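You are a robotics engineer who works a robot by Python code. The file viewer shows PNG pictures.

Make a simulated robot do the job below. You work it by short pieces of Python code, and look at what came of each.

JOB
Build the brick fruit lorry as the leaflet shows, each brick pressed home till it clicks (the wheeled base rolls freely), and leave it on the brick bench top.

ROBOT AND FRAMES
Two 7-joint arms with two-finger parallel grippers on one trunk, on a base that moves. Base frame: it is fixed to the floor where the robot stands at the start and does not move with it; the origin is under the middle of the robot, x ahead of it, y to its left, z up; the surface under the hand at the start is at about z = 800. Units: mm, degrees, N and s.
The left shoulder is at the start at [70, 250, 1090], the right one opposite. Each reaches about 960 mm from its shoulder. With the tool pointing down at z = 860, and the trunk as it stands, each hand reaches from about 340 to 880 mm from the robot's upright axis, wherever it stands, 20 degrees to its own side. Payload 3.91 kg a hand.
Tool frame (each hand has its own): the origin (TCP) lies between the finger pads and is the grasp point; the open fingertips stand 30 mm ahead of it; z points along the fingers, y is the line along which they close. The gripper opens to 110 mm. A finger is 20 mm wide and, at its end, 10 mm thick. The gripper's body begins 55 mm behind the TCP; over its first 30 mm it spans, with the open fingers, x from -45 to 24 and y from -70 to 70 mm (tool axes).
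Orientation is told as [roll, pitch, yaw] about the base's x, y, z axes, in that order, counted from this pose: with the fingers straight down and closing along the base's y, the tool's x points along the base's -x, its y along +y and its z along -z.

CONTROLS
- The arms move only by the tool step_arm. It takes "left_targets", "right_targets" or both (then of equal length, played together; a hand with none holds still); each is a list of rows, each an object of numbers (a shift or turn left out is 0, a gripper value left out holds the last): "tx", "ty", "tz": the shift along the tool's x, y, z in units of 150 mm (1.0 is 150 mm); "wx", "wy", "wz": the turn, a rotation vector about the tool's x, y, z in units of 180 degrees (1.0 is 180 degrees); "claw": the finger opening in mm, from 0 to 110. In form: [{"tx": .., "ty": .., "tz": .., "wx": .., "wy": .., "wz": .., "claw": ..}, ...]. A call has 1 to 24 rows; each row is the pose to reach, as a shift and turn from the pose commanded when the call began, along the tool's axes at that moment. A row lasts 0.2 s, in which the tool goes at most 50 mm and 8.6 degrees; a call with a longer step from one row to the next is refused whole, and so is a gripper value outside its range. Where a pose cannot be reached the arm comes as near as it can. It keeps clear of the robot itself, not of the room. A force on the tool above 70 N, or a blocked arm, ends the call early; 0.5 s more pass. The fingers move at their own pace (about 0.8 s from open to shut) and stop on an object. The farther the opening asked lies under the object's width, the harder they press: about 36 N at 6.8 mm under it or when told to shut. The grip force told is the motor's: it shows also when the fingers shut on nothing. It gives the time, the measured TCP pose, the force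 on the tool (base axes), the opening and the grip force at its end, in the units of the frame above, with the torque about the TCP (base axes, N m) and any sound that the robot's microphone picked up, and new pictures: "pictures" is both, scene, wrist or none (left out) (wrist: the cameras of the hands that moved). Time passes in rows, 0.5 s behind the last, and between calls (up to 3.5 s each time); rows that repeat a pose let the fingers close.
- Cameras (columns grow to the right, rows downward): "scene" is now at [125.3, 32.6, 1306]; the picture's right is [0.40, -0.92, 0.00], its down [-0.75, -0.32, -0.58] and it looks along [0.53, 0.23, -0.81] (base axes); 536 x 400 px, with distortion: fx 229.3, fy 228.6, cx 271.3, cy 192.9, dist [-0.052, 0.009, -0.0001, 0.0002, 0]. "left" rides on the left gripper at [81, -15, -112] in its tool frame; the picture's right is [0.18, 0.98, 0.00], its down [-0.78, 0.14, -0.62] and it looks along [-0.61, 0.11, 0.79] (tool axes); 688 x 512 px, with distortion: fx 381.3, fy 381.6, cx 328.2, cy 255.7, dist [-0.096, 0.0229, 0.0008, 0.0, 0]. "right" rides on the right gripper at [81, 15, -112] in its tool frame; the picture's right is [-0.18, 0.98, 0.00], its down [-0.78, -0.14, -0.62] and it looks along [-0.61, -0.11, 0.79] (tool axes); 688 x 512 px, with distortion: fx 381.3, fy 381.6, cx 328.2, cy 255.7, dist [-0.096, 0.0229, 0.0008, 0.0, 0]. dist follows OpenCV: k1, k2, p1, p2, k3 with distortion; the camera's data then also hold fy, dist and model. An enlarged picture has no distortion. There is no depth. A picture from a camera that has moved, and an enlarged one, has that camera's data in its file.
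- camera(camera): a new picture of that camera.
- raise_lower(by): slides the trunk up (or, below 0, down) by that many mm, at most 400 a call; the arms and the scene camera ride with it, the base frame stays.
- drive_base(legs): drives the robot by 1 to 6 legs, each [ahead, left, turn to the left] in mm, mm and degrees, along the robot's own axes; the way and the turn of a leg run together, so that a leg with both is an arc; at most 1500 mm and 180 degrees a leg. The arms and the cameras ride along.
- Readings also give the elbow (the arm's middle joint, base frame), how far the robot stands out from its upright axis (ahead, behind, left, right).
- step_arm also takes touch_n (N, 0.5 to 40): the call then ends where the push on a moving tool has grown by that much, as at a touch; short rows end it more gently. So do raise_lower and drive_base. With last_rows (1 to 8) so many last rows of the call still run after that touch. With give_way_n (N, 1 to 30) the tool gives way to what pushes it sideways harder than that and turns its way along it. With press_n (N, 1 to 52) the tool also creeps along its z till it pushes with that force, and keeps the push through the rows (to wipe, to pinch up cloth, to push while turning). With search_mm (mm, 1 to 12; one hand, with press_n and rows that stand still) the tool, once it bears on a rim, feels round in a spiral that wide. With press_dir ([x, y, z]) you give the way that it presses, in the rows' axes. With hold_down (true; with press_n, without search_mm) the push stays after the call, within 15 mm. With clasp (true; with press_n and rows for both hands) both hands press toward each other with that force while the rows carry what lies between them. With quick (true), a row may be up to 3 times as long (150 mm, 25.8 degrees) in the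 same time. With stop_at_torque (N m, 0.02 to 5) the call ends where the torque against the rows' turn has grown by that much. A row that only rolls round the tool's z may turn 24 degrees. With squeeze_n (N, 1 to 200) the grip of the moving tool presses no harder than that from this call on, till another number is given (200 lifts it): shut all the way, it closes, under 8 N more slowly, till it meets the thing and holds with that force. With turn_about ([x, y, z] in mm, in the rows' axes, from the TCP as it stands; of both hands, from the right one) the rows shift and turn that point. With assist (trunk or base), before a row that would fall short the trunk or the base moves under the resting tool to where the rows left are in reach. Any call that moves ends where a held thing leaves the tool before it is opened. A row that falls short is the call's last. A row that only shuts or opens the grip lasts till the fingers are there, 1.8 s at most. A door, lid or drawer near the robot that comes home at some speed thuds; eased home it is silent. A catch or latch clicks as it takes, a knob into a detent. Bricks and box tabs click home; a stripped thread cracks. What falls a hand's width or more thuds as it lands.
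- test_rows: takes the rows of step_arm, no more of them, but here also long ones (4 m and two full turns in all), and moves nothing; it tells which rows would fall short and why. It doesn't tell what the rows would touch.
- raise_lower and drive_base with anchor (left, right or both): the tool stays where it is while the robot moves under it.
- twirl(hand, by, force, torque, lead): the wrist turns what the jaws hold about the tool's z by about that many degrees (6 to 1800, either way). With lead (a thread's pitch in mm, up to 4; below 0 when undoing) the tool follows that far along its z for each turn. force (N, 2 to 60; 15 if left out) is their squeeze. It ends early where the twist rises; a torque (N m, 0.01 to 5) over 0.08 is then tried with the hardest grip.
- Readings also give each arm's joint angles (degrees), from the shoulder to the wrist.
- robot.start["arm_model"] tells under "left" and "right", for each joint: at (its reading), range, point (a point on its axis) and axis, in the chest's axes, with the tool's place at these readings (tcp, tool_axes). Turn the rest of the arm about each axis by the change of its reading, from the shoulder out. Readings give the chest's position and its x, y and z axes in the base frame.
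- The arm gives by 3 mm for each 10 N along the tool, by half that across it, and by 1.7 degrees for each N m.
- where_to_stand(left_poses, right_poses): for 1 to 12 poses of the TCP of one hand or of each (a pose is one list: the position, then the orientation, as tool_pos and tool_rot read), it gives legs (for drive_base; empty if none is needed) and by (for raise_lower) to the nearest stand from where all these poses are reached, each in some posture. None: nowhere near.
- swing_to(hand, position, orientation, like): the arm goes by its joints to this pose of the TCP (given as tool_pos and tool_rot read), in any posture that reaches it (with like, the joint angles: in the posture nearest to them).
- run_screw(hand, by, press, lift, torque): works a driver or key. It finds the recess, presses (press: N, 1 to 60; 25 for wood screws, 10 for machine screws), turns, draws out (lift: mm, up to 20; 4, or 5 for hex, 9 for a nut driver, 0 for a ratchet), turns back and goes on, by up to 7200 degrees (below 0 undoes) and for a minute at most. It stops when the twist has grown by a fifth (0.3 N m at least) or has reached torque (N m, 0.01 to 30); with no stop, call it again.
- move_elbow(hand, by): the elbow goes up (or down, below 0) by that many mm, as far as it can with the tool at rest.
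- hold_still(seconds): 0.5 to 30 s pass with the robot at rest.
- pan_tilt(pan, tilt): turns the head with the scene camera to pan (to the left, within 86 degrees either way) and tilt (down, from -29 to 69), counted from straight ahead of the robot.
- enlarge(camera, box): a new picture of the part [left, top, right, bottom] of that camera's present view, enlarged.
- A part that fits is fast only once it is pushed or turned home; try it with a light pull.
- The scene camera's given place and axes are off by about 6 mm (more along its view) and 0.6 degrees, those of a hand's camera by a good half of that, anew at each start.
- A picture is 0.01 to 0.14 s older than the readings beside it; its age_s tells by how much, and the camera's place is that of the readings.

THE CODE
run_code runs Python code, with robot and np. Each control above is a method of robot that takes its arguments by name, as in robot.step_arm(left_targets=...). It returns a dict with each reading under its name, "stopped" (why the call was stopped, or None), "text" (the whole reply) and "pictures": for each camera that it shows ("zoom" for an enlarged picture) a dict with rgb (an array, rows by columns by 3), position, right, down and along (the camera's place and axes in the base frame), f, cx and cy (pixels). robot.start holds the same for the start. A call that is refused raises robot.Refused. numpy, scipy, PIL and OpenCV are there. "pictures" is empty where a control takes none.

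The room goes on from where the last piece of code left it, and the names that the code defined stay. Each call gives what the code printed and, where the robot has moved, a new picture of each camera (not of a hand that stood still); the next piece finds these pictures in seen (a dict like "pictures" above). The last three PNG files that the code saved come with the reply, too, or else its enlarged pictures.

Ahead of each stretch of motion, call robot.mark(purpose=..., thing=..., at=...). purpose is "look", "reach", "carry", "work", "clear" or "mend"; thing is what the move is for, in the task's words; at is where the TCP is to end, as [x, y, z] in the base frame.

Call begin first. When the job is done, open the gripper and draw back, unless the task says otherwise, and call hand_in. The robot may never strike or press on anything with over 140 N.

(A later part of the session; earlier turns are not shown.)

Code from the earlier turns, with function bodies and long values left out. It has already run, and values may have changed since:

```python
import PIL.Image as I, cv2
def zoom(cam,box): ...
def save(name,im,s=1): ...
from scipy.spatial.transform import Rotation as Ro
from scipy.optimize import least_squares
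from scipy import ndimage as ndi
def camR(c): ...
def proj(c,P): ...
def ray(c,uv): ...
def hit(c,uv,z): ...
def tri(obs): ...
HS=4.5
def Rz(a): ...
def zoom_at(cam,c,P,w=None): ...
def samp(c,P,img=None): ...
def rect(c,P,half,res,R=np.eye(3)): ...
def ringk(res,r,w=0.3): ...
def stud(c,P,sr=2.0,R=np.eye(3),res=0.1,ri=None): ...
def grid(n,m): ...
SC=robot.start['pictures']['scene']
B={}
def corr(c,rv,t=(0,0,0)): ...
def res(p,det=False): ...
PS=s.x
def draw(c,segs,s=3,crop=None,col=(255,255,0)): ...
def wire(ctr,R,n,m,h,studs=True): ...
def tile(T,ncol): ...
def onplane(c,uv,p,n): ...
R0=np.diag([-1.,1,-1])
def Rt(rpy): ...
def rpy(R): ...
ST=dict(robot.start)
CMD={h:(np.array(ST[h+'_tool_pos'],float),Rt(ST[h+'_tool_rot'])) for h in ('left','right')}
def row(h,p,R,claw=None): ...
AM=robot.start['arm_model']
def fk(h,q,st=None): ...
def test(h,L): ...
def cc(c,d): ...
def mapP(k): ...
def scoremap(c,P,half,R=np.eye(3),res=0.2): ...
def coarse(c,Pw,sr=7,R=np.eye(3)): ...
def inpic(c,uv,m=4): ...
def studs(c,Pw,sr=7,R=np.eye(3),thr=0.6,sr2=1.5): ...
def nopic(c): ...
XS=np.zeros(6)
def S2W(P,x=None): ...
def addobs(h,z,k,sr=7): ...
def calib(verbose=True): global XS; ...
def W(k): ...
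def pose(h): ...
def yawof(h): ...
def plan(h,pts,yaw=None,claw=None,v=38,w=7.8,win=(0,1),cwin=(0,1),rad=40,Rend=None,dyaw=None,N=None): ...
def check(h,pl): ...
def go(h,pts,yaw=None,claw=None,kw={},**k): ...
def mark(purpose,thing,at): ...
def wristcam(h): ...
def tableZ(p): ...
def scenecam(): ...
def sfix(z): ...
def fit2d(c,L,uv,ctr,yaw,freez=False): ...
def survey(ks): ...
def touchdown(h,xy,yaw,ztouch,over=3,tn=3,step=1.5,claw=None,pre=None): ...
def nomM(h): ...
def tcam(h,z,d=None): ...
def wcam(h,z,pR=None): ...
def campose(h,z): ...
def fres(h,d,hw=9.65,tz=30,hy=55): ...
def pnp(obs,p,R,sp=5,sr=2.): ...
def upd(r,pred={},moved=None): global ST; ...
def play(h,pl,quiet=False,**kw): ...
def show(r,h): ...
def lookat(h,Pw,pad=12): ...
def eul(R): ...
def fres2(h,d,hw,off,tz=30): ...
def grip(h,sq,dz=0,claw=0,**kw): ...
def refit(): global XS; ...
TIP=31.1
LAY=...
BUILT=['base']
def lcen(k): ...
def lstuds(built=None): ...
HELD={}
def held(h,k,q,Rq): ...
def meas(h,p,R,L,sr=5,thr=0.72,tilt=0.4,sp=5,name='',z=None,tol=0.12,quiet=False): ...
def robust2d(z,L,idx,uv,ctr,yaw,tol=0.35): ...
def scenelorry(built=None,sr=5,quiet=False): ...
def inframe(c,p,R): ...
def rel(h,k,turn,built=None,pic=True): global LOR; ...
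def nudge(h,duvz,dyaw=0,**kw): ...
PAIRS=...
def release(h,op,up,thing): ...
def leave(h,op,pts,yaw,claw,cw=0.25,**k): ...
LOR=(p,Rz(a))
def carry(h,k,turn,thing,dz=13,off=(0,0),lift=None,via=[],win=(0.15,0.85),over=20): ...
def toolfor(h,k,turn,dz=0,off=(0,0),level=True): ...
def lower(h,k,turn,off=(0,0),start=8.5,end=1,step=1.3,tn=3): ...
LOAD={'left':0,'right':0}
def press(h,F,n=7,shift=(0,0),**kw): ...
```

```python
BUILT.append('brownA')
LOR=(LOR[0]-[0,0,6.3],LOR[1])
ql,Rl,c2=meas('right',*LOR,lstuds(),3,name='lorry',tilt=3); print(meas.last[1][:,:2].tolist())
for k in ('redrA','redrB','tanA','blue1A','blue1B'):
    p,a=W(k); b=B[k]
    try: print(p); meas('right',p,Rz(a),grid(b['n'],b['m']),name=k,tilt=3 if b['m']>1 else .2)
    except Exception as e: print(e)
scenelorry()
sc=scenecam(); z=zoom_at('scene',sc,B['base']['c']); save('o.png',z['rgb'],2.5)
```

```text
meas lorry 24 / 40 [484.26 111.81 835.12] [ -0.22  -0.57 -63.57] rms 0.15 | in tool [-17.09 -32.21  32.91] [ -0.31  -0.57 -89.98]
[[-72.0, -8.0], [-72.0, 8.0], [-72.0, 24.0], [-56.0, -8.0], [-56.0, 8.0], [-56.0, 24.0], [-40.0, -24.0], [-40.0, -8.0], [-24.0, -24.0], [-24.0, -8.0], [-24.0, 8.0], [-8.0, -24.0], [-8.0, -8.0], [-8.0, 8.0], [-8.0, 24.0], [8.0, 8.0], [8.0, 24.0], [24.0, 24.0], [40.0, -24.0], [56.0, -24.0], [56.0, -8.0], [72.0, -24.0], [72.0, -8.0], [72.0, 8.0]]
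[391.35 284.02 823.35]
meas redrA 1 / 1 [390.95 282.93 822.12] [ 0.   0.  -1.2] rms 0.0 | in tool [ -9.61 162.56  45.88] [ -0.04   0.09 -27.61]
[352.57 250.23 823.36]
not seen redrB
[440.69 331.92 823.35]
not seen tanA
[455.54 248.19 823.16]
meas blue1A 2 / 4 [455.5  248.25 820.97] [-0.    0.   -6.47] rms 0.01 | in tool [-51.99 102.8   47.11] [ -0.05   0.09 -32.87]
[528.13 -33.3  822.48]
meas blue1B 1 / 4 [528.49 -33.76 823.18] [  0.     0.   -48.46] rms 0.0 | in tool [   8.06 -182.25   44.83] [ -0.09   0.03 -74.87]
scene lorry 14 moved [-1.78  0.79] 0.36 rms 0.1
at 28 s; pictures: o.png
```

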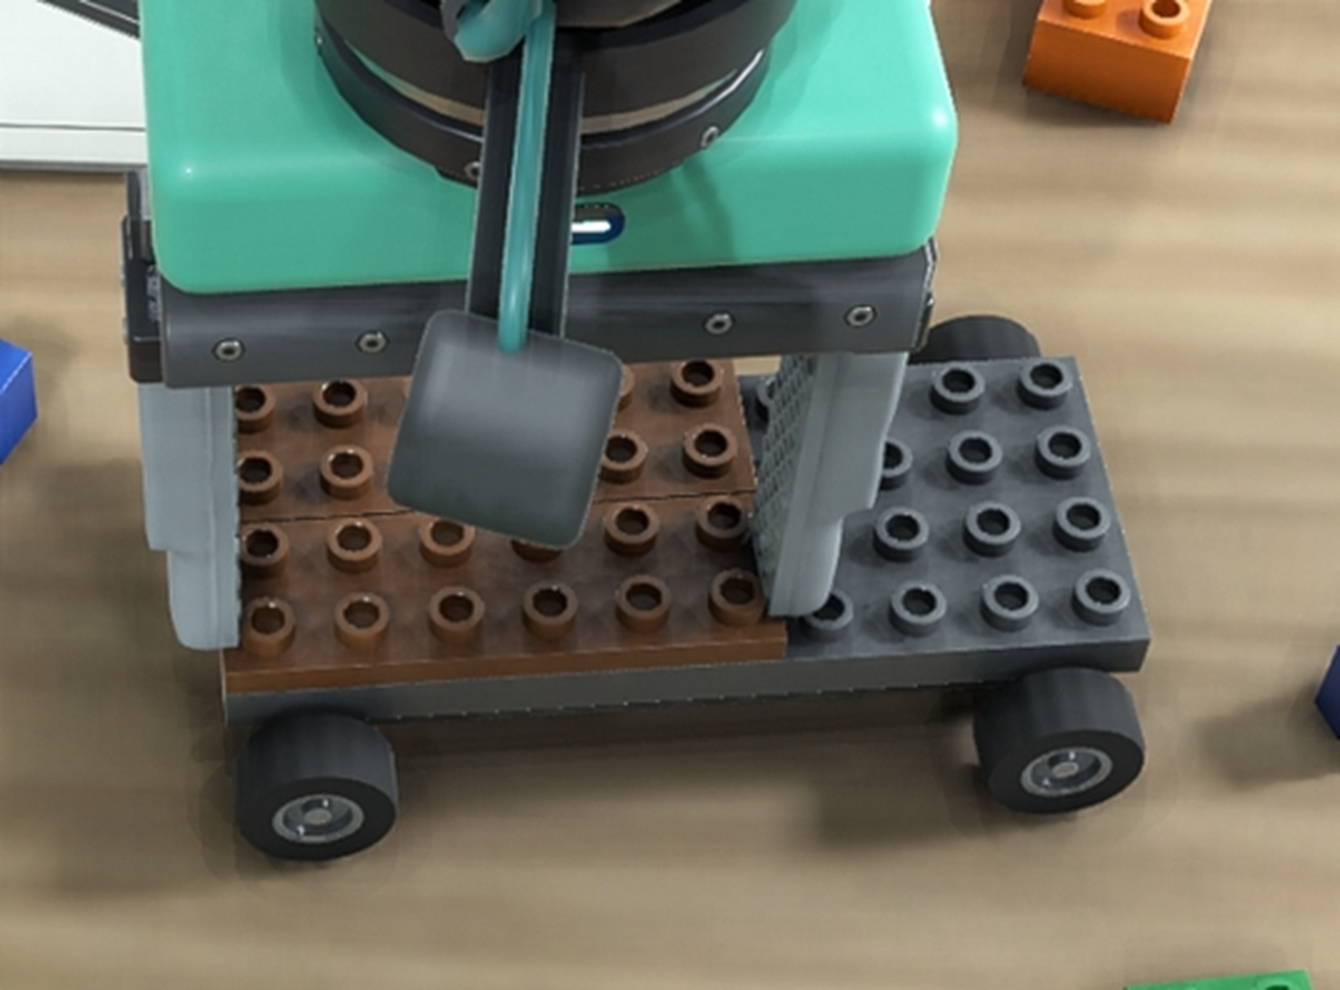

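```python
_lstuds=lstuds
def lstuds(built=None,ex=None):
    L=_lstuds(built)
    if ex:
        c,n,r_,m,z=LAY[ex]; i=np.round(L[:,0]/16+4.5); j=np.round(L[:,1]/16+1.5)
        L=L[~((i>=c)&(i<c+n)&(j>=r_)&(j<r_+m))]
    return L
def scenelorry(built=None,sr=5,quiet=False,ex=None):
    b=B['base']; sc=scenecam(); z=sfix(zoom_at('scene',sc,b['c']+[0,0,20])); L=lstuds(built,ex)
    idx,uv=studs(z,b['c']+L@Rz(b['yaw']).T,sr,thr=0.76)
    if len(idx)<4: 
        print('scene: lorry hidden'); return None
    c_,a_,e,idx,uv=robust2d(z,L,idx,uv,b['c'],b['yaw'])
    if not quiet: print('scene lorry',len(idx),'moved',(Rz(b['yaw']).T@(c_-b['c']))[:2],round(a_-b['yaw'],2),'rms',round(e,2))
    if len(idx)<5: return None
    b['c'],b['yaw']=c_,a_
    return z
def rel(h,k,turn,pic=True,keep=False):
    global LOR
    b=B[k]; L=grid(b['n'],b['m']); _,t,Rh=HELD[h]; pt,Rr=CMD[h]
    tl=0.7 if b['m']>1 else 0.3
    q,Rq,c=meas(h,pt+Rr@t,Rr@Rh,L,2.5,name=k,tilt=tl,sp=1.5 if len(L)>1 else 0.7); o1=meas.last
    ql,Rl,c2=meas(h,LOR[0],Rz(eul(LOR[1])[2]),lstuds(ex=k),5,name='lorry',tilt=0.3)
    pb,Rb=Rl.T@(q-ql),Rl.T@Rq; print('   hand only',pb-lcen(k),eul(Rb@Rz(-turn)))
    z=scenelorry(ex=k); obs=[(inframe(o1[0],ql,Rl),o1[1],o1[2])]; zs=None
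    if z is not None:
        zs=inframe(z,B['base']['c'],Rz(B['base']['yaw'])); idx,uv=studs(zs,pb+L@Rb.T,0,thr=0.76,sr2=1.6)
        if len(idx):
            e=(hit(zs,uv,pb[2])-(pb+L[idx]@Rb.T))[:,:2]; ok=np.linalg.norm(e-np.median(e,0),axis=1)<0.4
            if ok.sum(): obs.append((zs,L[idx][ok],uv[ok])); print('   scene sees',ok.sum(),'diff',e[ok].mean(0))
    if len(obs)>1: pb,Rb,e=pnp(obs,pb,Rb,1,np.array([.15,.15,.3]))
    held(h,k,ql+Rl@pb,Rl@Rb); LOR=(ql,Rl)
    d=pb-lcen(k); an=eul(Rb@Rz(-turn)); print('>>',k,'off its place (u,v,z)',d,'angles',an)
    if pic:
        T=[draw(c2,wire(ql,Rl,10,4,9.6)+wire(ql+Rl@pb,Rl@Rb,b['n'],b['m'],b['h']),1)]
        if zs is not None: T.append(draw(zs,wire(pb,Rb,b['n'],b['m'],b['h']),1.3))
        save('o.png',tile(T,2))
    return d,an
def letgo(h,op,thing):
    "ease the push off, open a little"
    p,R=CMD[h]; F=LOAD[h]; mark('clear',thing,p+[0,0,40]); up=0.40*F
    rows=[dict(tz=-up*0.6/150),dict(tz=-up/150),dict(tz=-up/150,claw=float(op))]
    r=robot.step_arm(**{h+'_targets':rows}); upd(r,{h:(p,R,True)}); show(r,h); LOAD[h]=0
    Fz=r[h+'_contact_force'][2]
    if Fz>2: CMD[h]=(CMD[h][0]-[0,0,0.42*Fz],CMD[h][1])
def reach(h,k,yaw,op,thing,zup,zgrip,via=[],cw=0.2,win=(0.15,0.88),hov=10,off=(0,0),v=38):
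    p,a=W(k); p=p+[off[0],off[1],0]; p0=CMD[h][0]; hv=p+[0,0,TIP+hov]; mark('reach',thing,p+[0,0,TIP-HS-zgrip])
    zc=max(zup,hv[2]+20)
    r=go(h,[np.array([p0[0],p0[1],zup])]+via+[np.array([hv[0],hv[1],min(zc,hv[2]+45)]),hv],yaw,op,cwin=(cw,1),win=win,v=v)
    b=B[k]; p,a=W(k); q,Rq,c=meas(h,p,Rz(a),grid(b['n'],b['m']),name=k,sp=5 if b['n']>1 else np.array([5,5,0.6]),tilt=0.3); print('   vs map',q-p,round(eul(Rq)[2]-a,2))
    save('o.png',draw(c,wire(q,Rq,b['n'],b['m'],b['h']),1))
    return q,Rq
for k,y in (('tanA',16),('tanB',40),('lime',-45),('wplate',-24),('amber',0),('window',10),('red',15),('slope',12),('orange',1)):
    p,a=W(k); print(k,p,round(a,1),test('right',[(CMD['right'][0]+[0,0,80],26),(p+[0,0,100],y),(p+[0,0,20],y)])['text'])
```

```text
tanA [440.69 331.92 823.35] -73.8 right hand would fall short: row 2, 3 (row 2: joint 2 at its end (1 is at the shoulder); short by 31.0 mm and 1.0 degrees; no clear posture reaches the last pose from here; it does with the base 71.0 mm ahead and 71.0 to the left; it does with the tool turned by [14.0, 4.0, 0.0] degrees about the base axes; with assist the robot looks for a place from which the rows are in reach)
tanB [272.42 249.46 823.52] -49.9 every row is in reach
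lime [334.76 377.35 823.64] -45.2 right hand would fall short: row 2, 3 (row 2: joint 2 at its end (1 is at the shoulder); short by 90.0 mm and 24.0 degrees; no clear posture reaches the last pose from here; it does with the base 0.0 mm ahead and 100.0 to the left; it does with the tool turned by [30.0, 0.0, 0.0] degrees about the base axes; with assist the robot looks for a place from which the rows are in reach)
wplate [262.32 372.17 810.97] 66.4 right hand would fall short: row 2, 3 (row 2: joint 2 at its end (1 is at the shoulder); short by 109.0 mm and 17.0 degrees; no clear posture reaches the last pose from here; it does with the base 0.0 mm ahead and 200.0 to the left; with assist the robot looks for a place from which the rows are in reach)
amber [368.76 335.41 823.5 ] -89.4 right hand would fall short: row 2, 3 (row 2: joint 2 at its end (1 is at the shoulder); short by 41.0 mm and 5.0 degrees; no clear posture reaches the last pose from here; it does with the base 71.0 mm ahead and 71.0 to the left; it does with the tool turned by [11.0, 11.0, 0.0] degrees about the base axes; with assist the robot looks for a place from which the rows are in reach)
window [816.43  78.36 841.34] -79.8 right hand would fall short: row 2, 3 (row 2: joint 2, 4 at its end (1 is at the shoulder); short by 52.0 mm and 2.0 degrees; no clear posture reaches the last pose from here; it does with the base 200.0 mm ahead and 0.0 to the left; with assist the robot looks for a place from which the rows are in reach)
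red [ 368.61 -129.74  822.61] -75.2 every row is in reach
slope [721.73  47.56 822.26] -77.5 every row is in reach
orange [659.76  69.48 822.42] -89.0 every row is in reach
at 28 s; pictures: scene
```

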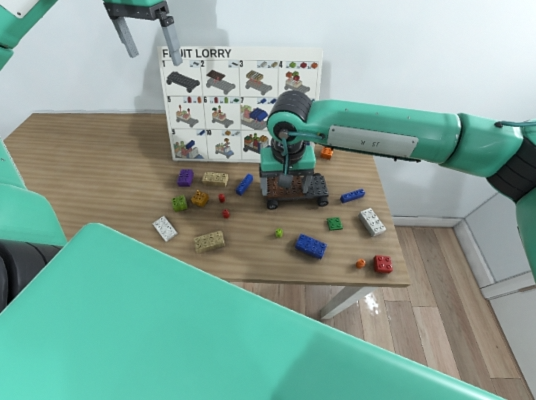

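```python
def ik(h,p,R,st,q0,n=6):
    m=AM[h]; lo=np.array(m['range'])[:,0]+3; hi=np.array(m['range'])[:,1]-3
    def f(q):
        P,Rf=fk(h,q,st); return np.r_[P[-1]-p,np.degrees(Ro.from_matrix(Rf@R.T).as_rotvec())*3,(q-q0)*0.002]
    s=least_squares(f,np.clip(q0,lo+.1,hi-.1),bounds=(lo,hi),max_nfev=60); return s.x,np.linalg.norm(s.fun[:6])
def stand(x,y,hd,dz=0): return {'chest axes':Rz(hd).T,'chest position':np.array([x+2,y,1088.7+dz])}
PK={'tanA':(16,40),'tanB':(40,40),'lime':(-45,40),'wplate':(-24,25),'amber':(0,40),'redrA':(20,40),'redrB':(20,40),'blue1A':(83,40),'white':(-47,40),'red':(15,40),'oranger':(20,40),'limer':(20,40),'green':(28,25),'blue':(-4,40),'blue1B':(42,40),'slope':(12,40),'orange':(1,40),'window':(10,60)}
q0={'right':np.array(ST['right_joint angles']),'left':np.array([90,20,-90,100,90,-90,0.])}
for hd,dz,xy in ((22,0,(0,0)),(22,80,(0,0)),(35,0,(0,0))):
    st=stand(*xy,hd,dz); print('heading',hd,dz)
    for h in ('right','left'):
        o=[]
        for k,(y,zz_) in list(PK.items())+[('base',(-64,80))]:
            p,a=W(k); e=max(ik(h,np.array([p[0],p[1],800+zz_+up]),Rt([0,0,y]),st,q0[h])[1] for up in (0,70))
            o.append(f"{k}:{'ok' if e<1 else int(e)}")
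        print(' ',h,' '.join(o))
```

```text
heading 22 0
  right tanA:ok tanB:ok lime:ok wplate:ok amber:ok redrA:ok redrB:ok blue1A:ok white:ok red:47 oranger:43 limer:ok green:ok blue:ok blue1B:ok slope:ok orange:ok window:ok base:ok
  left tanA:ok tanB:ok lime:ok wplate:ok amber:ok redrA:ok redrB:ok blue1A:ok white:ok red:5 oranger:ok limer:ok green:ok blue:ok blue1B:ok slope:24 orange:ok window:73 base:ok
heading 22 80
  right tanA:ok tanB:ok lime:ok wplate:ok amber:ok redrA:ok redrB:ok blue1A:ok white:ok red:40 oranger:37 limer:ok green:ok blue:ok blue1B:ok slope:ok orange:ok window:ok base:ok
  left tanA:ok tanB:ok lime:ok wplate:ok amber:ok redrA:ok redrB:ok blue1A:ok white:ok red:2 oranger:ok limer:ok green:ok blue:ok blue1B:ok slope:29 orange:ok window:78 base:ok
heading 35 0
  right tanA:ok tanB:ok lime:ok wplate:ok amber:ok redrA:ok redrB:ok blue1A:ok white:12 red:83 oranger:83 limer:ok green:9 blue:31 blue1B:ok slope:ok orange:ok window:ok base:ok
  left tanA:ok tanB:ok lime:ok wplate:ok amber:ok redrA:ok redrB:ok blue1A:ok white:51 red:59 oranger:26 limer:ok green:ok blue:ok blue1B:34 slope:89 orange:45 window:137 base:ok
at 28 s; pictures: none, as the robot has not moved
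```

```python
def emu(h,hd,xy,dz,p,y):
    T=lambda P:Rz(-hd)@(np.asarray(P,float)-[xy[0],xy[1],dz])
    p0=CMD[h][0]; mid=T([470,120,960]) if h=='right' else T([440,250,1000])
    L=[(mid,(26 if y>-20 else -40)-hd),(T(p+[0,0,70]),y-hd),(T(p),y-hd)]
    return test(h,L)['text']
def evalstand(hd,xy,dz,hands=('right','left')):
    print('stand',hd,xy,dz)
    for h in hands:
        bad=[]
        for k,(y,zz_) in list(PK.items())+[('base',(-64,80))]:
            if h=='left' and k in ('white','red','oranger','green','blue','blue1B','slope','orange','window','limer'): continue
            p,a=W(k); t=emu(h,hd,xy,dz,np.array([p[0],p[1],800.+zz_]),y)
            if 'every row' not in t:
                i=t.find('(row'); bad.append(k+t[i:t.find('degrees',i)].replace(' (1 is at the shoulder)','').replace('at its end; short by','')+')')
        print('  ',h,'BAD:',bad)
import time; t0=time.time()
for s_ in ((0,(0,0),100),(15,(0,0),100),(22,(-40,40),0),(22,(-40,40),100)): evalstand(*s_); print(time.time()-t0)
```

```text
stand 0 (0, 0) 100
   right BAD: ['tanA(row 2: joint 2  33.0 mm and 1.0 )', 'lime(row 2: joint 2  91.0 mm and 2.0 )', "wplate(row 2: the arm would meet the robot's body; short by 109.0 mm and 6.0 )", "amber(row 2: the arm would meet the robot's body; short by 40.0 mm and 4.0 )", 'window(row 2: joint 2  56.0 mm and 3.0 )']
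   left BAD: ['tanB(row 2: joint 4  83.0 mm and 7.0 )', 'wplate(row 2: joint 4  95.0 mm and 6.0 )', 'base(row 2: the arm would meet the other arm; short by 111.0 mm and 17.0 )']
9.830267667770386
stand 15 (0, 0) 100
   right BAD: ["wplate(row 3: the arm would meet the robot's body; short by 53.0 mm and 0.0 )"]
   left BAD: ['tanA(row 1: the arm would meet the other arm; short by 118.0 mm and 4.0 )', 'tanB(row 1: the arm would meet the other arm; short by 118.0 mm and 4.0 )', 'lime(row 1: the arm would meet the other arm; short by 129.0 mm and 18.0 )', 'wplate(row 1: the arm would meet the other arm; short by 129.0 mm and 18.0 )', 'amber(row 1: the arm would meet the other arm; short by 118.0 mm and 4.0 )', 'redrA(row 1: the arm would meet the other arm; short by 118.0 mm and 4.0 )', 'redrB(row 1: the arm would meet the other arm; short by 118.0 mm and 4.0 )', 'blue1A(row 1: the arm would meet the other arm; short by 118.0 mm and 4.0 )', 'base(row 1: the arm would meet the other arm; short by 129.0 mm and 18.0 )']
21.08714461326599
stand 22 (-40, 40) 0
   right BAD: ['red(row 2: joint 4  44.0 mm and 2.0 )', 'oranger(row 2: joint 4  40.0 mm and 1.0 )']
   left BAD: ['tanA(row 1: the arm would meet the other arm; short by 76.0 mm and 0.0 )', 'tanB(row 1: the arm would meet the other arm; short by 76.0 mm and 0.0 )', 'lime(row 1: the arm would meet the other arm; short by 217.0 mm and 29.0 )', 'wplate(row 1: the arm would meet the other arm; short by 217.0 mm and 29.0 )', 'amber(row 1: the arm would meet the other arm; short by 76.0 mm and 0.0 )', 'redrA(row 1: the arm would meet the other arm; short by 76.0 mm and 0.0 )', 'redrB(row 1: the arm would meet the other arm; short by 76.0 mm and 0.0 )', 'blue1A(row 1: the arm would meet the other arm; short by 76.0 mm and 0.0 )',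 'base(row 1: the arm would meet the other arm; short by 217.0 mm and 29.0 )']
33.15581655502319
stand 22 (-40, 40) 100
   right BAD: ['red(row 2: joint 4  6.0 mm and 0.0 )', 'oranger(row 2: joint 4  13.0 mm and 0.0 )']
   left BAD: ['tanA(row 1: the arm would meet the other arm; short by 209.0 mm and 2.0 )', 'tanB(row 1: the arm would meet the other arm; short by 209.0 mm and 2.0 )', 'lime(row 1: the arm would meet the other arm; short by 234.0 mm and 29.0 )', 'wplate(row 1: the arm would meet the other arm; short by 234.0 mm and 29.0 )', 'amber(row 1: the arm would meet the other arm; short by 209.0 mm and 2.0 )', 'redrA(row 1: the arm would meet the other arm; short by 209.0 mm and 2.0 )', 'redrB(row 1: the arm would meet the other arm; short by 209.0 mm and 2.0 )', 'blue1A(row 1: the arm would meet the other arm; short by 209.0 mm and 2.0 )', 'base(row 1: the arm would meet the other arm; short by 234.0 mm and 29.0 )']
46.32190299034119
at 28 s; pictures: scene
```

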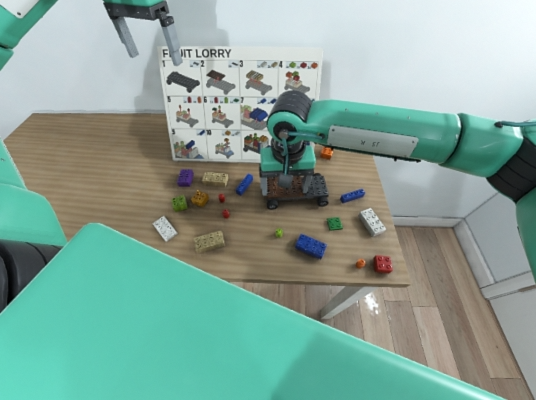

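```python
for s_ in ((19,(0,0),120),(19,(-25,30),120),(22,(-25,15),150),(20,(-40,40),150),(20,(-40,20),100),(22,(0,0),180)): evalstand(*s_,hands=('right',))
poses=[[*map(float,W(k)[0][:2]),800.+PK[k][1],0.,0.,float(PK[k][0])] for k in ('wplate','lime','tanA','window','red','oranger','tanB','slope')]
print(robot.where_to_stand(right_poses=poses)['text'])
```

```text
stand 19 (0, 0) 120
   right BAD: ['red(row 2: joint 4  18.0 mm and 1.0 )', 'oranger(row 2: joint 4  7.0 mm and 0.0 )']
stand 19 (-25, 30) 120
   right BAD: []
stand 22 (-25, 15) 150
   right BAD: []
stand 20 (-40, 40) 150
   right BAD: ['window(row 3: joint 4  12.0 mm and 0.0 )']
stand 20 (-40, 20) 100
   right BAD: []
stand 22 (0, 0) 180
   right BAD: []
legs: [[150.0, 225.0, 0.0]]
by: 200.0
at 28 s; pictures: scene
```

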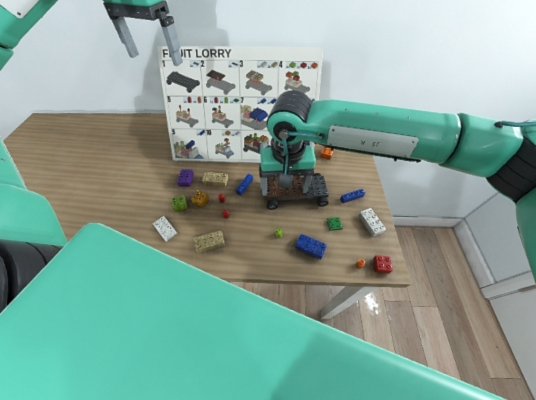

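```python
letgo('right',96,'second brown 2x6 plate')
r=robot.raise_lower(by=125); upd(r,moved=['right','left']); show(r,'right')
scenelorry()
p,a=W('tanA'); mark('reach','tan 2x4 brick',p+[0,0,TIP-HS-9])
r=robot.drive_base(legs=[[-24,24,20]]); upd(r,moved=['right','left']); show(r,'right'); print(r['robot x, y, heading'])
r=robot.pan_tilt(pan=0,tilt=58); upd(r,moved=['right','left']); show(r,'left')
```

```text
[right] t=28.7 est [454.46 132.36 866.66] [ 0.02  0.02 26.41] F [0.0, -0.3, -0.3] T [0.01, -0.02, -0.01] w 95.7 gf 0.0 | 
[right] t=30.8 est [455.53 131.42 990.31] [ 0.02  0.38 26.44] F [0.5, -0.2, -0.2] T [-0.01, 0.02, -0.01] w 95.7 gf 0.1 | 
scene lorry 40 moved [ 1.9 -0.2] 0.06 rms 0.07
[right] t=32.7 est [354.45 299.45 991.78] [ 0.    0.31 46.33] F [0.2, 0.0, -0.7] T [0.01, -0.01, -0.01] w 95.7 gf 0.1 | 
[-26.0, 20.5, 20.0]
[left] t=33.9 est [ 294.72  631.83 1235.07] [-0.11  0.12 19.98] F [0.3, -0.3, 1.2] T [-0.02, 0.0, -0.03] w 109.9 gf 0.0 |
at 34 s; pictures: scene, right, left, 452_zoom.png
```

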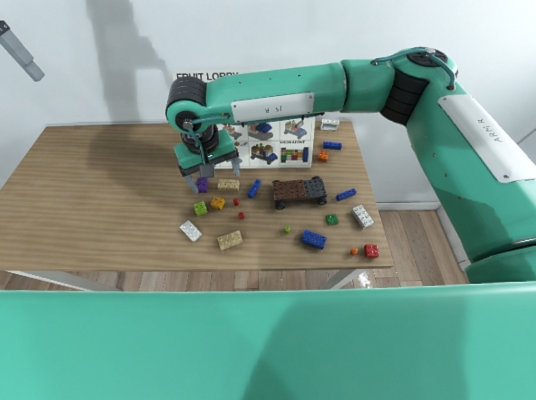

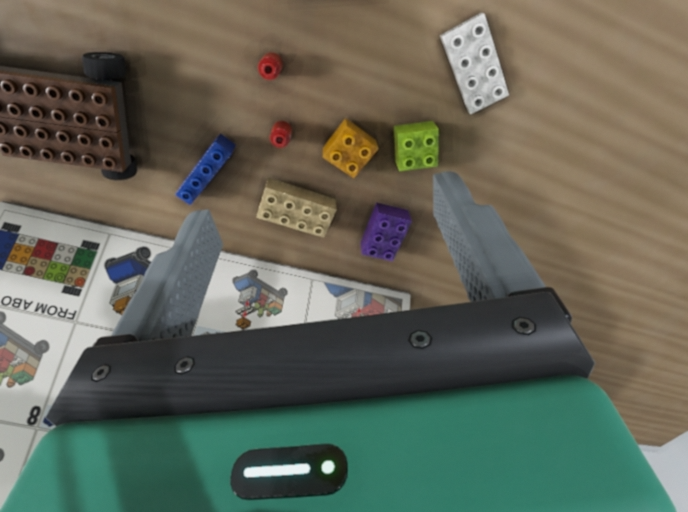

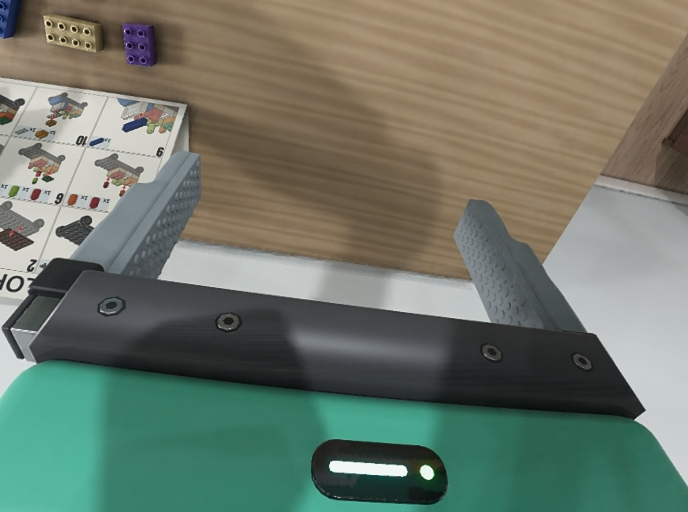

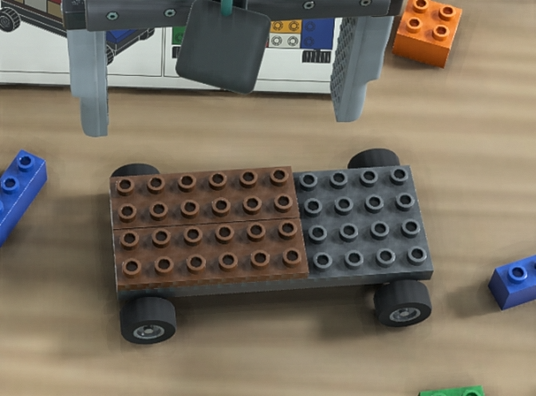

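```python
# scene correction in camera axes, starting from the old one
DS=np.r_[camR(SC)@np.array([PS[0],PS[1],0]),0,0,0]
def sfix(z): return cc(z,DS)
def regscene(ks,sr=7):
    global DS
    sc=scenecam(); ob=[]
    for k in ks:
        b=B[k]; zr=zoom_at('scene',sfix(sc),b['c']); idx,uv=studs(sfix(zr),mapP(k),sr,thr=0.72)
        if len(idx)>=max(2,len(mapP(k))//2): ob.append((k,nopic(zr),mapP(k)[idx],uv))
    f=lambda d:np.concatenate([(proj(cc(z,d),P)-uv).ravel() for k,z,P,uv in ob])
    s=least_squares(f,DS,loss='soft_l1',f_scale=0.3); DS=s.x; print('DS',DS,{k:round(float(np.sqrt(((proj(cc(z,DS),P)-uv)**2).mean())),2) for k,z,P,uv in ob})
regscene(['tanA','lime','amber','wplate','tanB','blue','green','white','red','blue1A','blue1B','orange','slope'],7.5)
PAIRS=[(a,b) for a,b in PAIRS]
for k in ('tanA','purple','lime','amber','wplate'):
    p,a=W(k); b=B[k]; q,Rq,c=meas('right',p,Rz(a),grid(b['n'],b['m']),7,name=k,tilt=0.2); print('   vs map',q-p); PAIRS.append((b['c'].copy(),q))
refit(); print(XS,[ (S2W(a)-b).round(1).tolist() for a,b in PAIRS])
scenelorry()
```

```text
DS [ 0.17 -0.02 -0.    1.34  1.11 -0.12] {'tanA': 0.25, 'lime': 0.16, 'amber': 0.4, 'wplate': 0.12, 'tanB': 0.07, 'blue': 0.11, 'green': 0.22, 'white': 0.19, 'red': 0.07, 'blue1A': 0.39, 'blue1B': 0.08, 'orange': 0.07, 'slope': 0.14}
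meas tanA 8 / 8 [440.83 330.51 822.32] [  0.03  -0.16 -73.71] rms 0.07 | in tool [-83.12 -40.31 168.52] [   0.28   -0.03 -120.09]
   vs map [ 0.14 -1.41 -1.03]
meas purple 6 / 6 [413.58 411.81 822.08] [-0.09  0.01 21.21] rms 0.07 | in tool [-123.17   35.52  168.57] [  0.02  -0.25 -25.17]
   vs map [-0.03 -1.54 -1.48]
meas lime 4 / 4 [334.69 375.99 821.85] [ -0.06  -0.   -45.07] rms 0.08 | in tool [-42.81  67.9  169.2 ] [  0.23   0.   -91.44]
   vs map [-0.06 -1.36 -1.79]
meas amber 4 / 4 [368.68 334.02 822.29] [  0.05  -0.   -89.33] rms 0.07 | in tool [-35.88  14.34 168.8 ] [   0.26    0.2  -135.7 ]
   vs map [-0.08 -1.39 -1.21]
meas wplate 7 / 8 [262.57 370.67 809.15] [-0.01  0.1  66.39] rms 0.12 | in tool [ 10.73 116.44 182.18] [-0.11 -0.17 20.02]
   vs map [ 0.25 -1.5  -1.82]
[-0.12  0.1  -1.16  5.29  3.23 -1.89] [[-0.8, -0.5, 0.5], [0.5, -1.6, -0.4], [0.4, -1.6, -0.5], [0.5, 0.6, -0.4], [-0.2, 0.6, -0.2], [-0.1, 0.8, -0.0], [-0.0, 0.5, 0.4], [0.0, 0.6, -0.0], [-0.3, 0.6, 0.4]]
scene lorry 40 moved [0.26 0.2 ] -0.02 rms 0.06
at 34 s; pictures: 477_zoom.png, 478_zoom.png, 480_zoom.png
```

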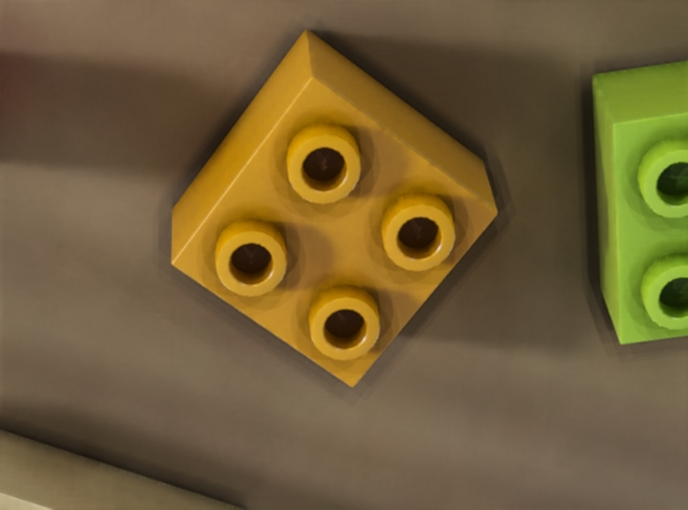

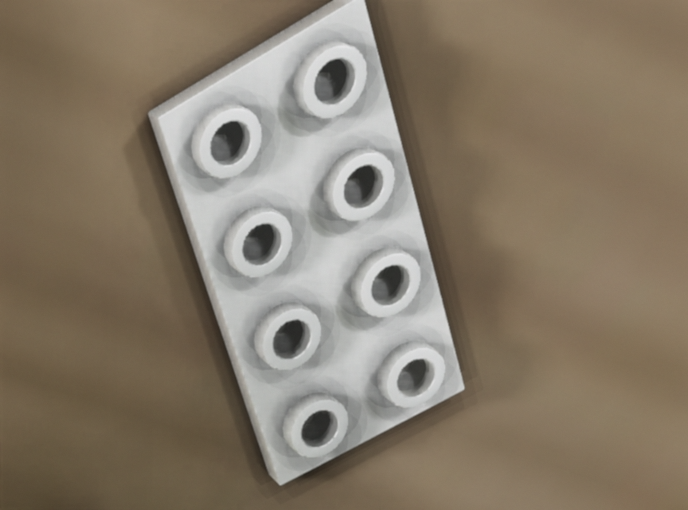

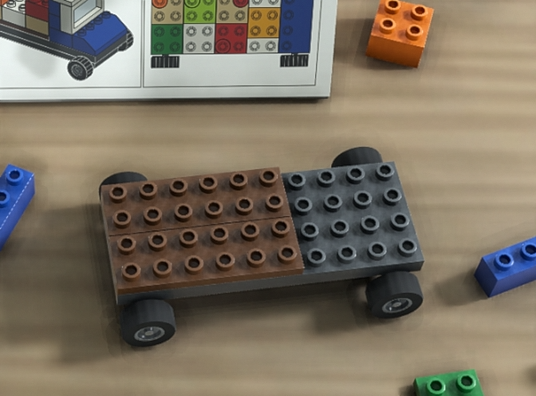

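```python
def take(h,k,q,Rq,dyaw,depth=11,sq=200,off=(0,0)):
    "down onto the brick and shut; dyaw = tool yaw minus brick yaw; off along the brick's own axes"
    a=eul(Rq)[2]; R=Rt([0,0,a+dyaw]); tgt=q+Rz(a)@np.array([off[0],off[1],0.])+[0,0,TIP-HS-depth]; p0=CMD[h][0]
    pl=[(np.array([tgt[0],tgt[1],p0[2]+(tgt[2]-p0[2])*f]),R,None) for f in (0.25,0.62,0.9,1)]+[(tgt,R,0)]
    r=play(h,pl,squeeze_n=sq)
    b=B[k]; L=grid(b['n'],b['m'])
    q2,Rq2,c=meas(h,q,Rq,L,3,name=k,tilt=0.3,sp=3 if len(L)>1 else np.array([2,2,0.4])); held(h,k,q2,Rq2)
    save('o.png',draw(c,wire(q2,Rq2,b['n'],b['m'],b['h']),1)); return r
def lorW():
    global LOR
    p,a=W('base'); LOR=(p,Rz(a))
p,a=W('tanA'); hv=p+[0,0,TIP+10]
r=go('right',[hv+[-5,-2,50],hv],a+90,78,win=(0,0.85))
q,Rq,c=meas('right',p,Rz(a),grid(4,2),name='tanA',tilt=0.3)
assert np.linalg.norm(q-p)<5
r=take('right','tanA',q,Rq,90)
```

```text
[right] t=35.8 est [440.28 331.05 863.4 ] [-0.07  0.03 16.26] F [-0.1, -0.4, 0.7] T [0.03, -0.01, 0.01] w 77.9 gf 0.1 | 
meas tanA 8 / 8 [440.61 331.52 822.33] [  0.91  -0.61 -74.16] rms 0.21 | in tool [-0.47  0.41 41.07] [  0.94  -0.54 -90.42]
[right] t=37.8 est [440.6 331.3 838.1] [ 0.03  0.01 15.82] F [-0.4, 0.3, -1.2] T [0.03, 0.01, 0.01] w 62.6 gf 36.1 | 
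meas tanA 7 / 8 [440.42 331.21 822.72] [  1.26  -0.71 -74.34] rms 0.15 | in tool [ 0.19 -0.05 15.38] [  1.27  -0.74 -90.16]
at 38 s; pictures: scene, right, o.png
```

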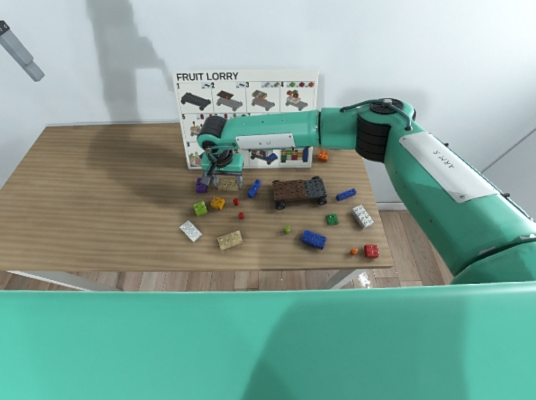

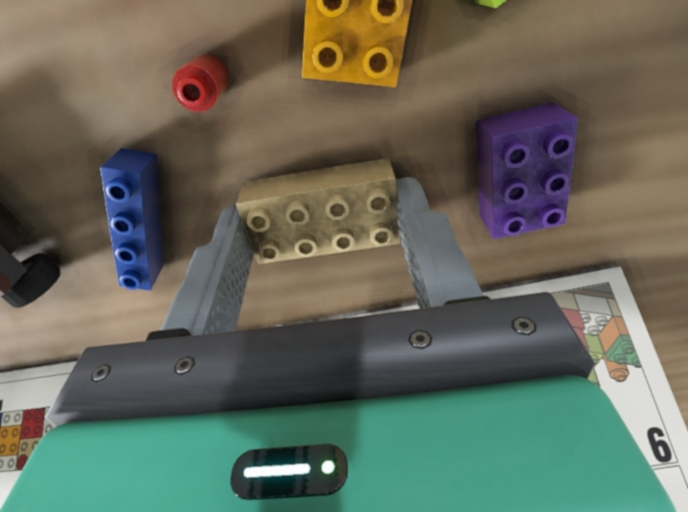

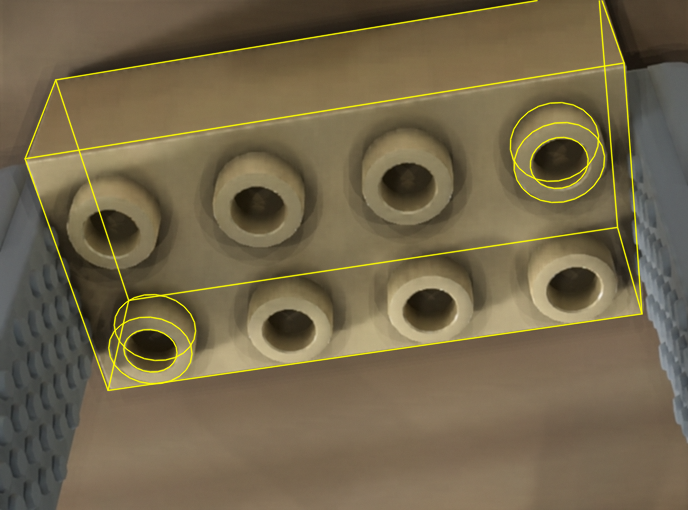

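```python
_stud=stud
def refine(c,P,R=np.eye(3),r0=2.9,span=0.55):
    if '_g' not in c: c['_g']=cv2.GaussianBlur(c['rgb'].astype(np.float32).mean(-1),(0,0),0.6)
    th=np.linspace(0,2*np.pi,64,endpoint=False); rr=np.arange(-span,span+1e-6,0.025); Q=np.array(P,float); rad=r0
    D=np.outer(np.cos(th),R[:,0])+np.outer(np.sin(th),R[:,1])
    for it in range(2):
        uv=proj(c,Q+D[:,None,:]*(rad+rr)[None,:,None])
        V=ndi.map_coordinates(c['_g'],[uv[...,1].ravel(),uv[...,0].ravel()],order=1,mode='nearest').reshape(len(th),-1)
        g=ndi.gaussian_filter1d(V,2.5,axis=1,order=1,mode='nearest'); k=g.argmax(1); gm=g.max(1); ok=(k>1)&(k<len(rr)-2)&(gm>0.15*np.median(gm))&(gm>0)
        if ok.sum()<24: return Q,rad,9,0
        e=rr[k]; A=np.c_[np.cos(th),np.sin(th),np.ones(len(th))]; w=ok*1.0
        for _ in range(6):
            x=np.linalg.lstsq(A*w[:,None],e*w,rcond=None)[0]; d=e-A@x; w=ok/np.sqrt(1+(d/0.07)**4)
        Q=Q+x[0]*R[:,0]+x[1]*R[:,1]; rad+=x[2]
    return Q,rad,np.median(np.abs(d[ok])),(ok&(np.abs(d)<0.15)).mean()
Lg=grid(4,2); _,t,Rh=HELD['right']; pt,Rr=CMD['right']; qh=pt+Rr@t; ah=eul(Rr@Rh)[2]
z=lookat('right',qh+Lg@Rz(ah).T); c=wcam('right',z); UV=[]
for P in qh+Lg@Rz(ah).T:
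    Q,uv,s=_stud(c,P,1.5); Q2,rad,md,fr=refine(c,Q); UV.append(proj(c,Q2)); print((Q2-Q)[:2],round(rad,2),round(md,3),round(fr,2),round(s,2))
q,Rq,e=pnp([(c,Lg,np.array(UV))],qh,Rz(ah),5,5.); print(q,eul(Rq),e)
for k in ('purple','blue1A'):
    p,a=W(k); b=B[k]; Lk=grid(b['n'],b['m']); z=lookat('right',p+Lk@Rz(a).T); c=wcam('right',z); d=coarse(c,p+Lk@Rz(a).T,4)
    UV=[proj(c,refine(c,_stud(c,P+d,1.5)[0])[0]) for P in p+Lk@Rz(a).T]; q,Rq,e=pnp([(c,Lk,np.array(UV))],p,Rz(a),5,5.); print(k,q,eul(Rq),e)
```

```text
[0.09 0.13] 2.94 0.025 0.92 0.74
[0.01 0.13] 3.0 0.045 0.98 0.79
[0.11 0.07] 2.93 0.024 1.0 0.76
[-0.04  0.13] 2.94 0.021 0.89 0.8
[0.11 0.05] 2.93 0.023 1.0 0.75
[-0.06  0.09] 2.93 0.025 0.84 0.8
[ 0.16 -0.  ] 2.93 0.023 1.0 0.71
[-0.06 -0.08] 2.93 0.03 0.89 0.75
[440.27 331.29 823.03] [  0.43  -0.43 -74.17] 0.18337501150026042
purple [412.95 413.02 821.81] [-0.4   0.13 21.09] 0.037556983814710704
blue1A [454.26 248.48 823.51] [-0.    0.53 -6.48] 0.12839465752045978
at 38 s; pictures: 489_zoom.png, 490_zoom.png, 491_zoom.png
```

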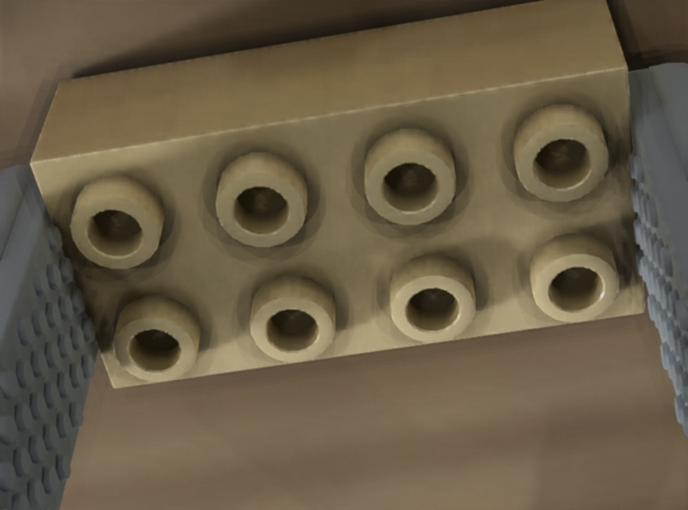

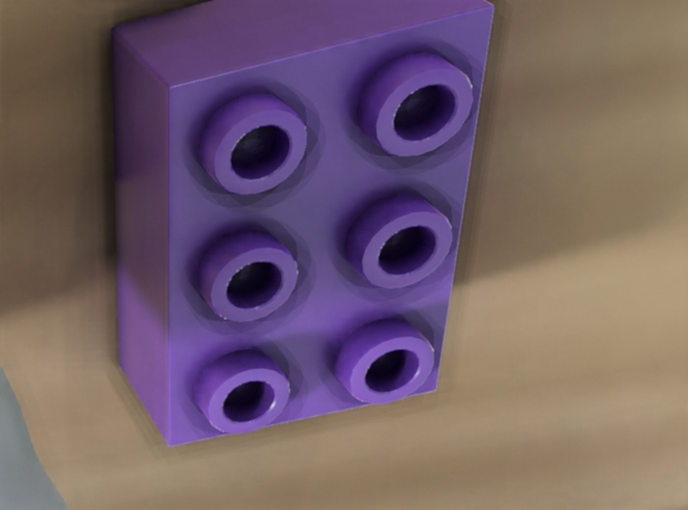

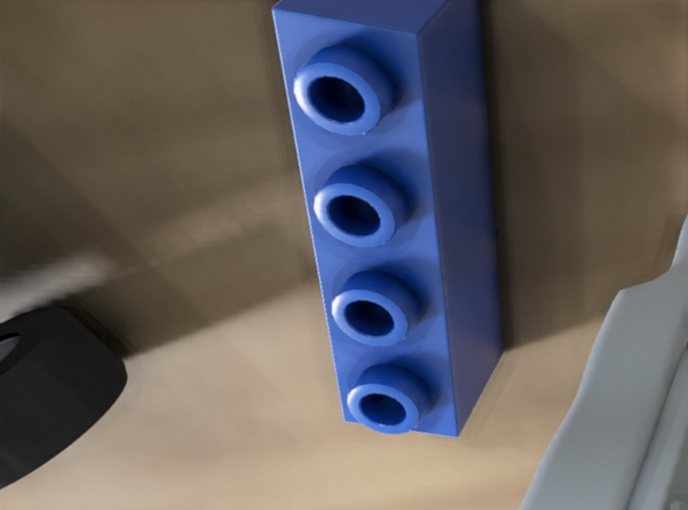

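```python
RI=2.93
def stud(c,P,sr=2.0,R=np.eye(3),res=0.1,ri=None):
    Q,uv,s=_stud(c,P,sr,R,res,ri)
    if s<0.5: return Q,uv,s
    Q2,rad,md,fr=refine(c,Q,R)
    ppm=c['f']/np.linalg.norm(Q-c['position'])
    if ppm<4:   # scene camera: coarse pixels
        return (Q2,proj(c,Q2),s) if fr>0.5 and abs(rad-RI)<0.3 and np.linalg.norm(Q2-Q)<0.3 else (Q,uv,s)
    if fr>0.65 and abs(rad-RI)<0.2: return Q2,proj(c,Q2),max(s,0.8)
    return Q,uv,0.3
def pnp(obs,p,R,sp=5,sr=2.):
    sc=[np.linalg.norm(p-c['position'])/c['f'] for c,L,uv in obs]
    def f(x):
        Rr=Ro.from_rotvec(np.radians(x[3:])).as_matrix()@R
        return [(proj(c,p+x[:3]+L@Rr.T)-uv).ravel() for c,L,uv in obs]
    s=least_squares(lambda x:np.r_[np.concatenate([e*k/max(0.04,0.2*k) for e,k in zip(f(x),sc)]),x[:3]/sp,x[3:]/sr],np.zeros(6)); x=s.x
    return p+x[:3],Ro.from_rotvec(np.radians(x[3:])).as_matrix()@R,np.sqrt((np.concatenate(f(x))**2).mean())
def flat(R): return Rz(eul(R)[2])
def rel(h,k,turn,pic=True,seehold=True):
    global LOR
    b=B[k]; L=grid(b['n'],b['m']); _,t,Rh=HELD[h]; pt,Rr=CMD[h]
    Rh0=R0@flat(R0@Rh); o1=None
    try: q,Rq,c=meas(h,pt+Rr@t,Rr@Rh0,L,2.5,name=k,tilt=0.2,sp=1.0 if len(L)>1 else np.array([.7,.7,.2])); o1=meas.last
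    except RuntimeError as e: print(e); q,Rq=pt+Rr@t,Rr@Rh0
    ql,Rl,c2=meas(h,LOR[0],flat(LOR[1]),lstuds(ex=k),5,name='lorry',tilt=0.25)
    pb,Rb=Rl.T@(q-ql),Rl.T@Rq; print('   hand only',pb-lcen(k),eul(Rb@Rz(-turn)))
    z=scenelorry(ex=k); zs=None
    if z is not None and o1 is not None:
        obs=[(inframe(o1[0],ql,Rl),o1[1],o1[2])]
        zs=inframe(z,B['base']['c'],Rz(B['base']['yaw'])); idx,uv=studs(zs,pb+L@Rb.T,0,thr=0.76,sr2=1.6)
        if len(idx):
            e=(hit(zs,uv,pb[2])-(pb+L[idx]@Rb.T))[:,:2]; ok=np.linalg.norm(e-np.median(e,0),axis=1)<0.4
            if ok.sum():
                print('   scene sees',ok.sum(),'diff',e[ok].mean(0)); obs.append((zs,L[idx][ok],uv[ok]))
                pb,Rb,e=pnp(obs,pb,Rb,0.3,np.array([.1,.1,.3]))
    held(h,k,ql+Rl@pb,Rl@Rb); LOR=(ql,Rl)
    d=pb-lcen(k); an=eul(Rb@Rz(-turn)); print('>>',k,'off its place (u,v,z)',d,'angles',an)
    if pic:
        T=[draw(c2,wire(ql,Rl,10,4,9.6)+wire(ql+Rl@pb,Rl@Rb,b['n'],b['m'],b['h']),1)]
        if zs is not None: T.append(draw(zs,wire(pb,Rb,b['n'],b['m'],b['h']),1.3))
        save('o.png',tile(T,2))
    return d,an
def toolfor(h,k,turn,dz=0,off=(0,0)):
    _,t,Rh=HELD[h]; pl,Rl=LOR; yaw=eul(Rl)[2]+turn-eul(R0@Rh)[2]; R=Rt([0,0,yaw])
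    return pl+Rl@(lcen(k)+[off[0],off[1],dz])-R@t,R
q,Rq,c=meas('right',qh,Rz(ah),Lg,3,tilt=0.15); held('right','tanA',q,Rq)
lorW(); print(rpy(toolfor('right','tanA',-90)[1]))
r=carry('right','tanA',-90,'tan 2x4 brick',12,lift=915,win=(0.2,0.85))
d,an=rel('right','tanA',-90)
```

```text
meas  8 / 8 [440.22 331.28 823.12] [  0.16  -0.2  -74.05] rms 0.24 | in tool [ 0.37  0.07 14.98] [  0.17  -0.23 -89.87]
[  0.     0.   -63.68]
[right] t=41.2 est [457.19 166.58 887.13] [ -0.    -0.03 -63.59] F [-0.5, 0.0, -0.1] T [0.03, 0.02, 0.0] w 62.6 gf 36.2 | 
meas tanA 8 / 8 [457.18 166.86 872.2 ] [   0.16   -0.2  -153.45] rms 0.15 | in tool [ 0.27  0.12 14.93] [  0.13  -0.2  -89.86]
Traceback (most recent call last):
  File "code47", line 50, in <module>
    d,an=rel('right','tanA',-90)
         ~~~^^^^^^^^^^^^^^^^^^^^
  File "code47", line 26, in rel
    ql,Rl,c2=meas(h,LOR[0],flat(LOR[1]),lstuds(ex=k),5,name='lorry',tilt=0.25)
             ~~~~^^^^^^^^^^^^^^^^^^^^^^^^^^^^^^^^^^^^^^^^^^^^^^^^^^^^^^^^^^^^^
  File "code26", line 4, in meas
    if len(idx)==0: raise RuntimeError('not seen '+name)
                    ^^^^^^^^^^^^^^^^^^^^^^^^^^^^^^^^^^^^
RuntimeError: not seen lorry
at 41 s; pictures: scene, right, 492_zoom.png, 496_zoom.png, 497_zoom.png
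```

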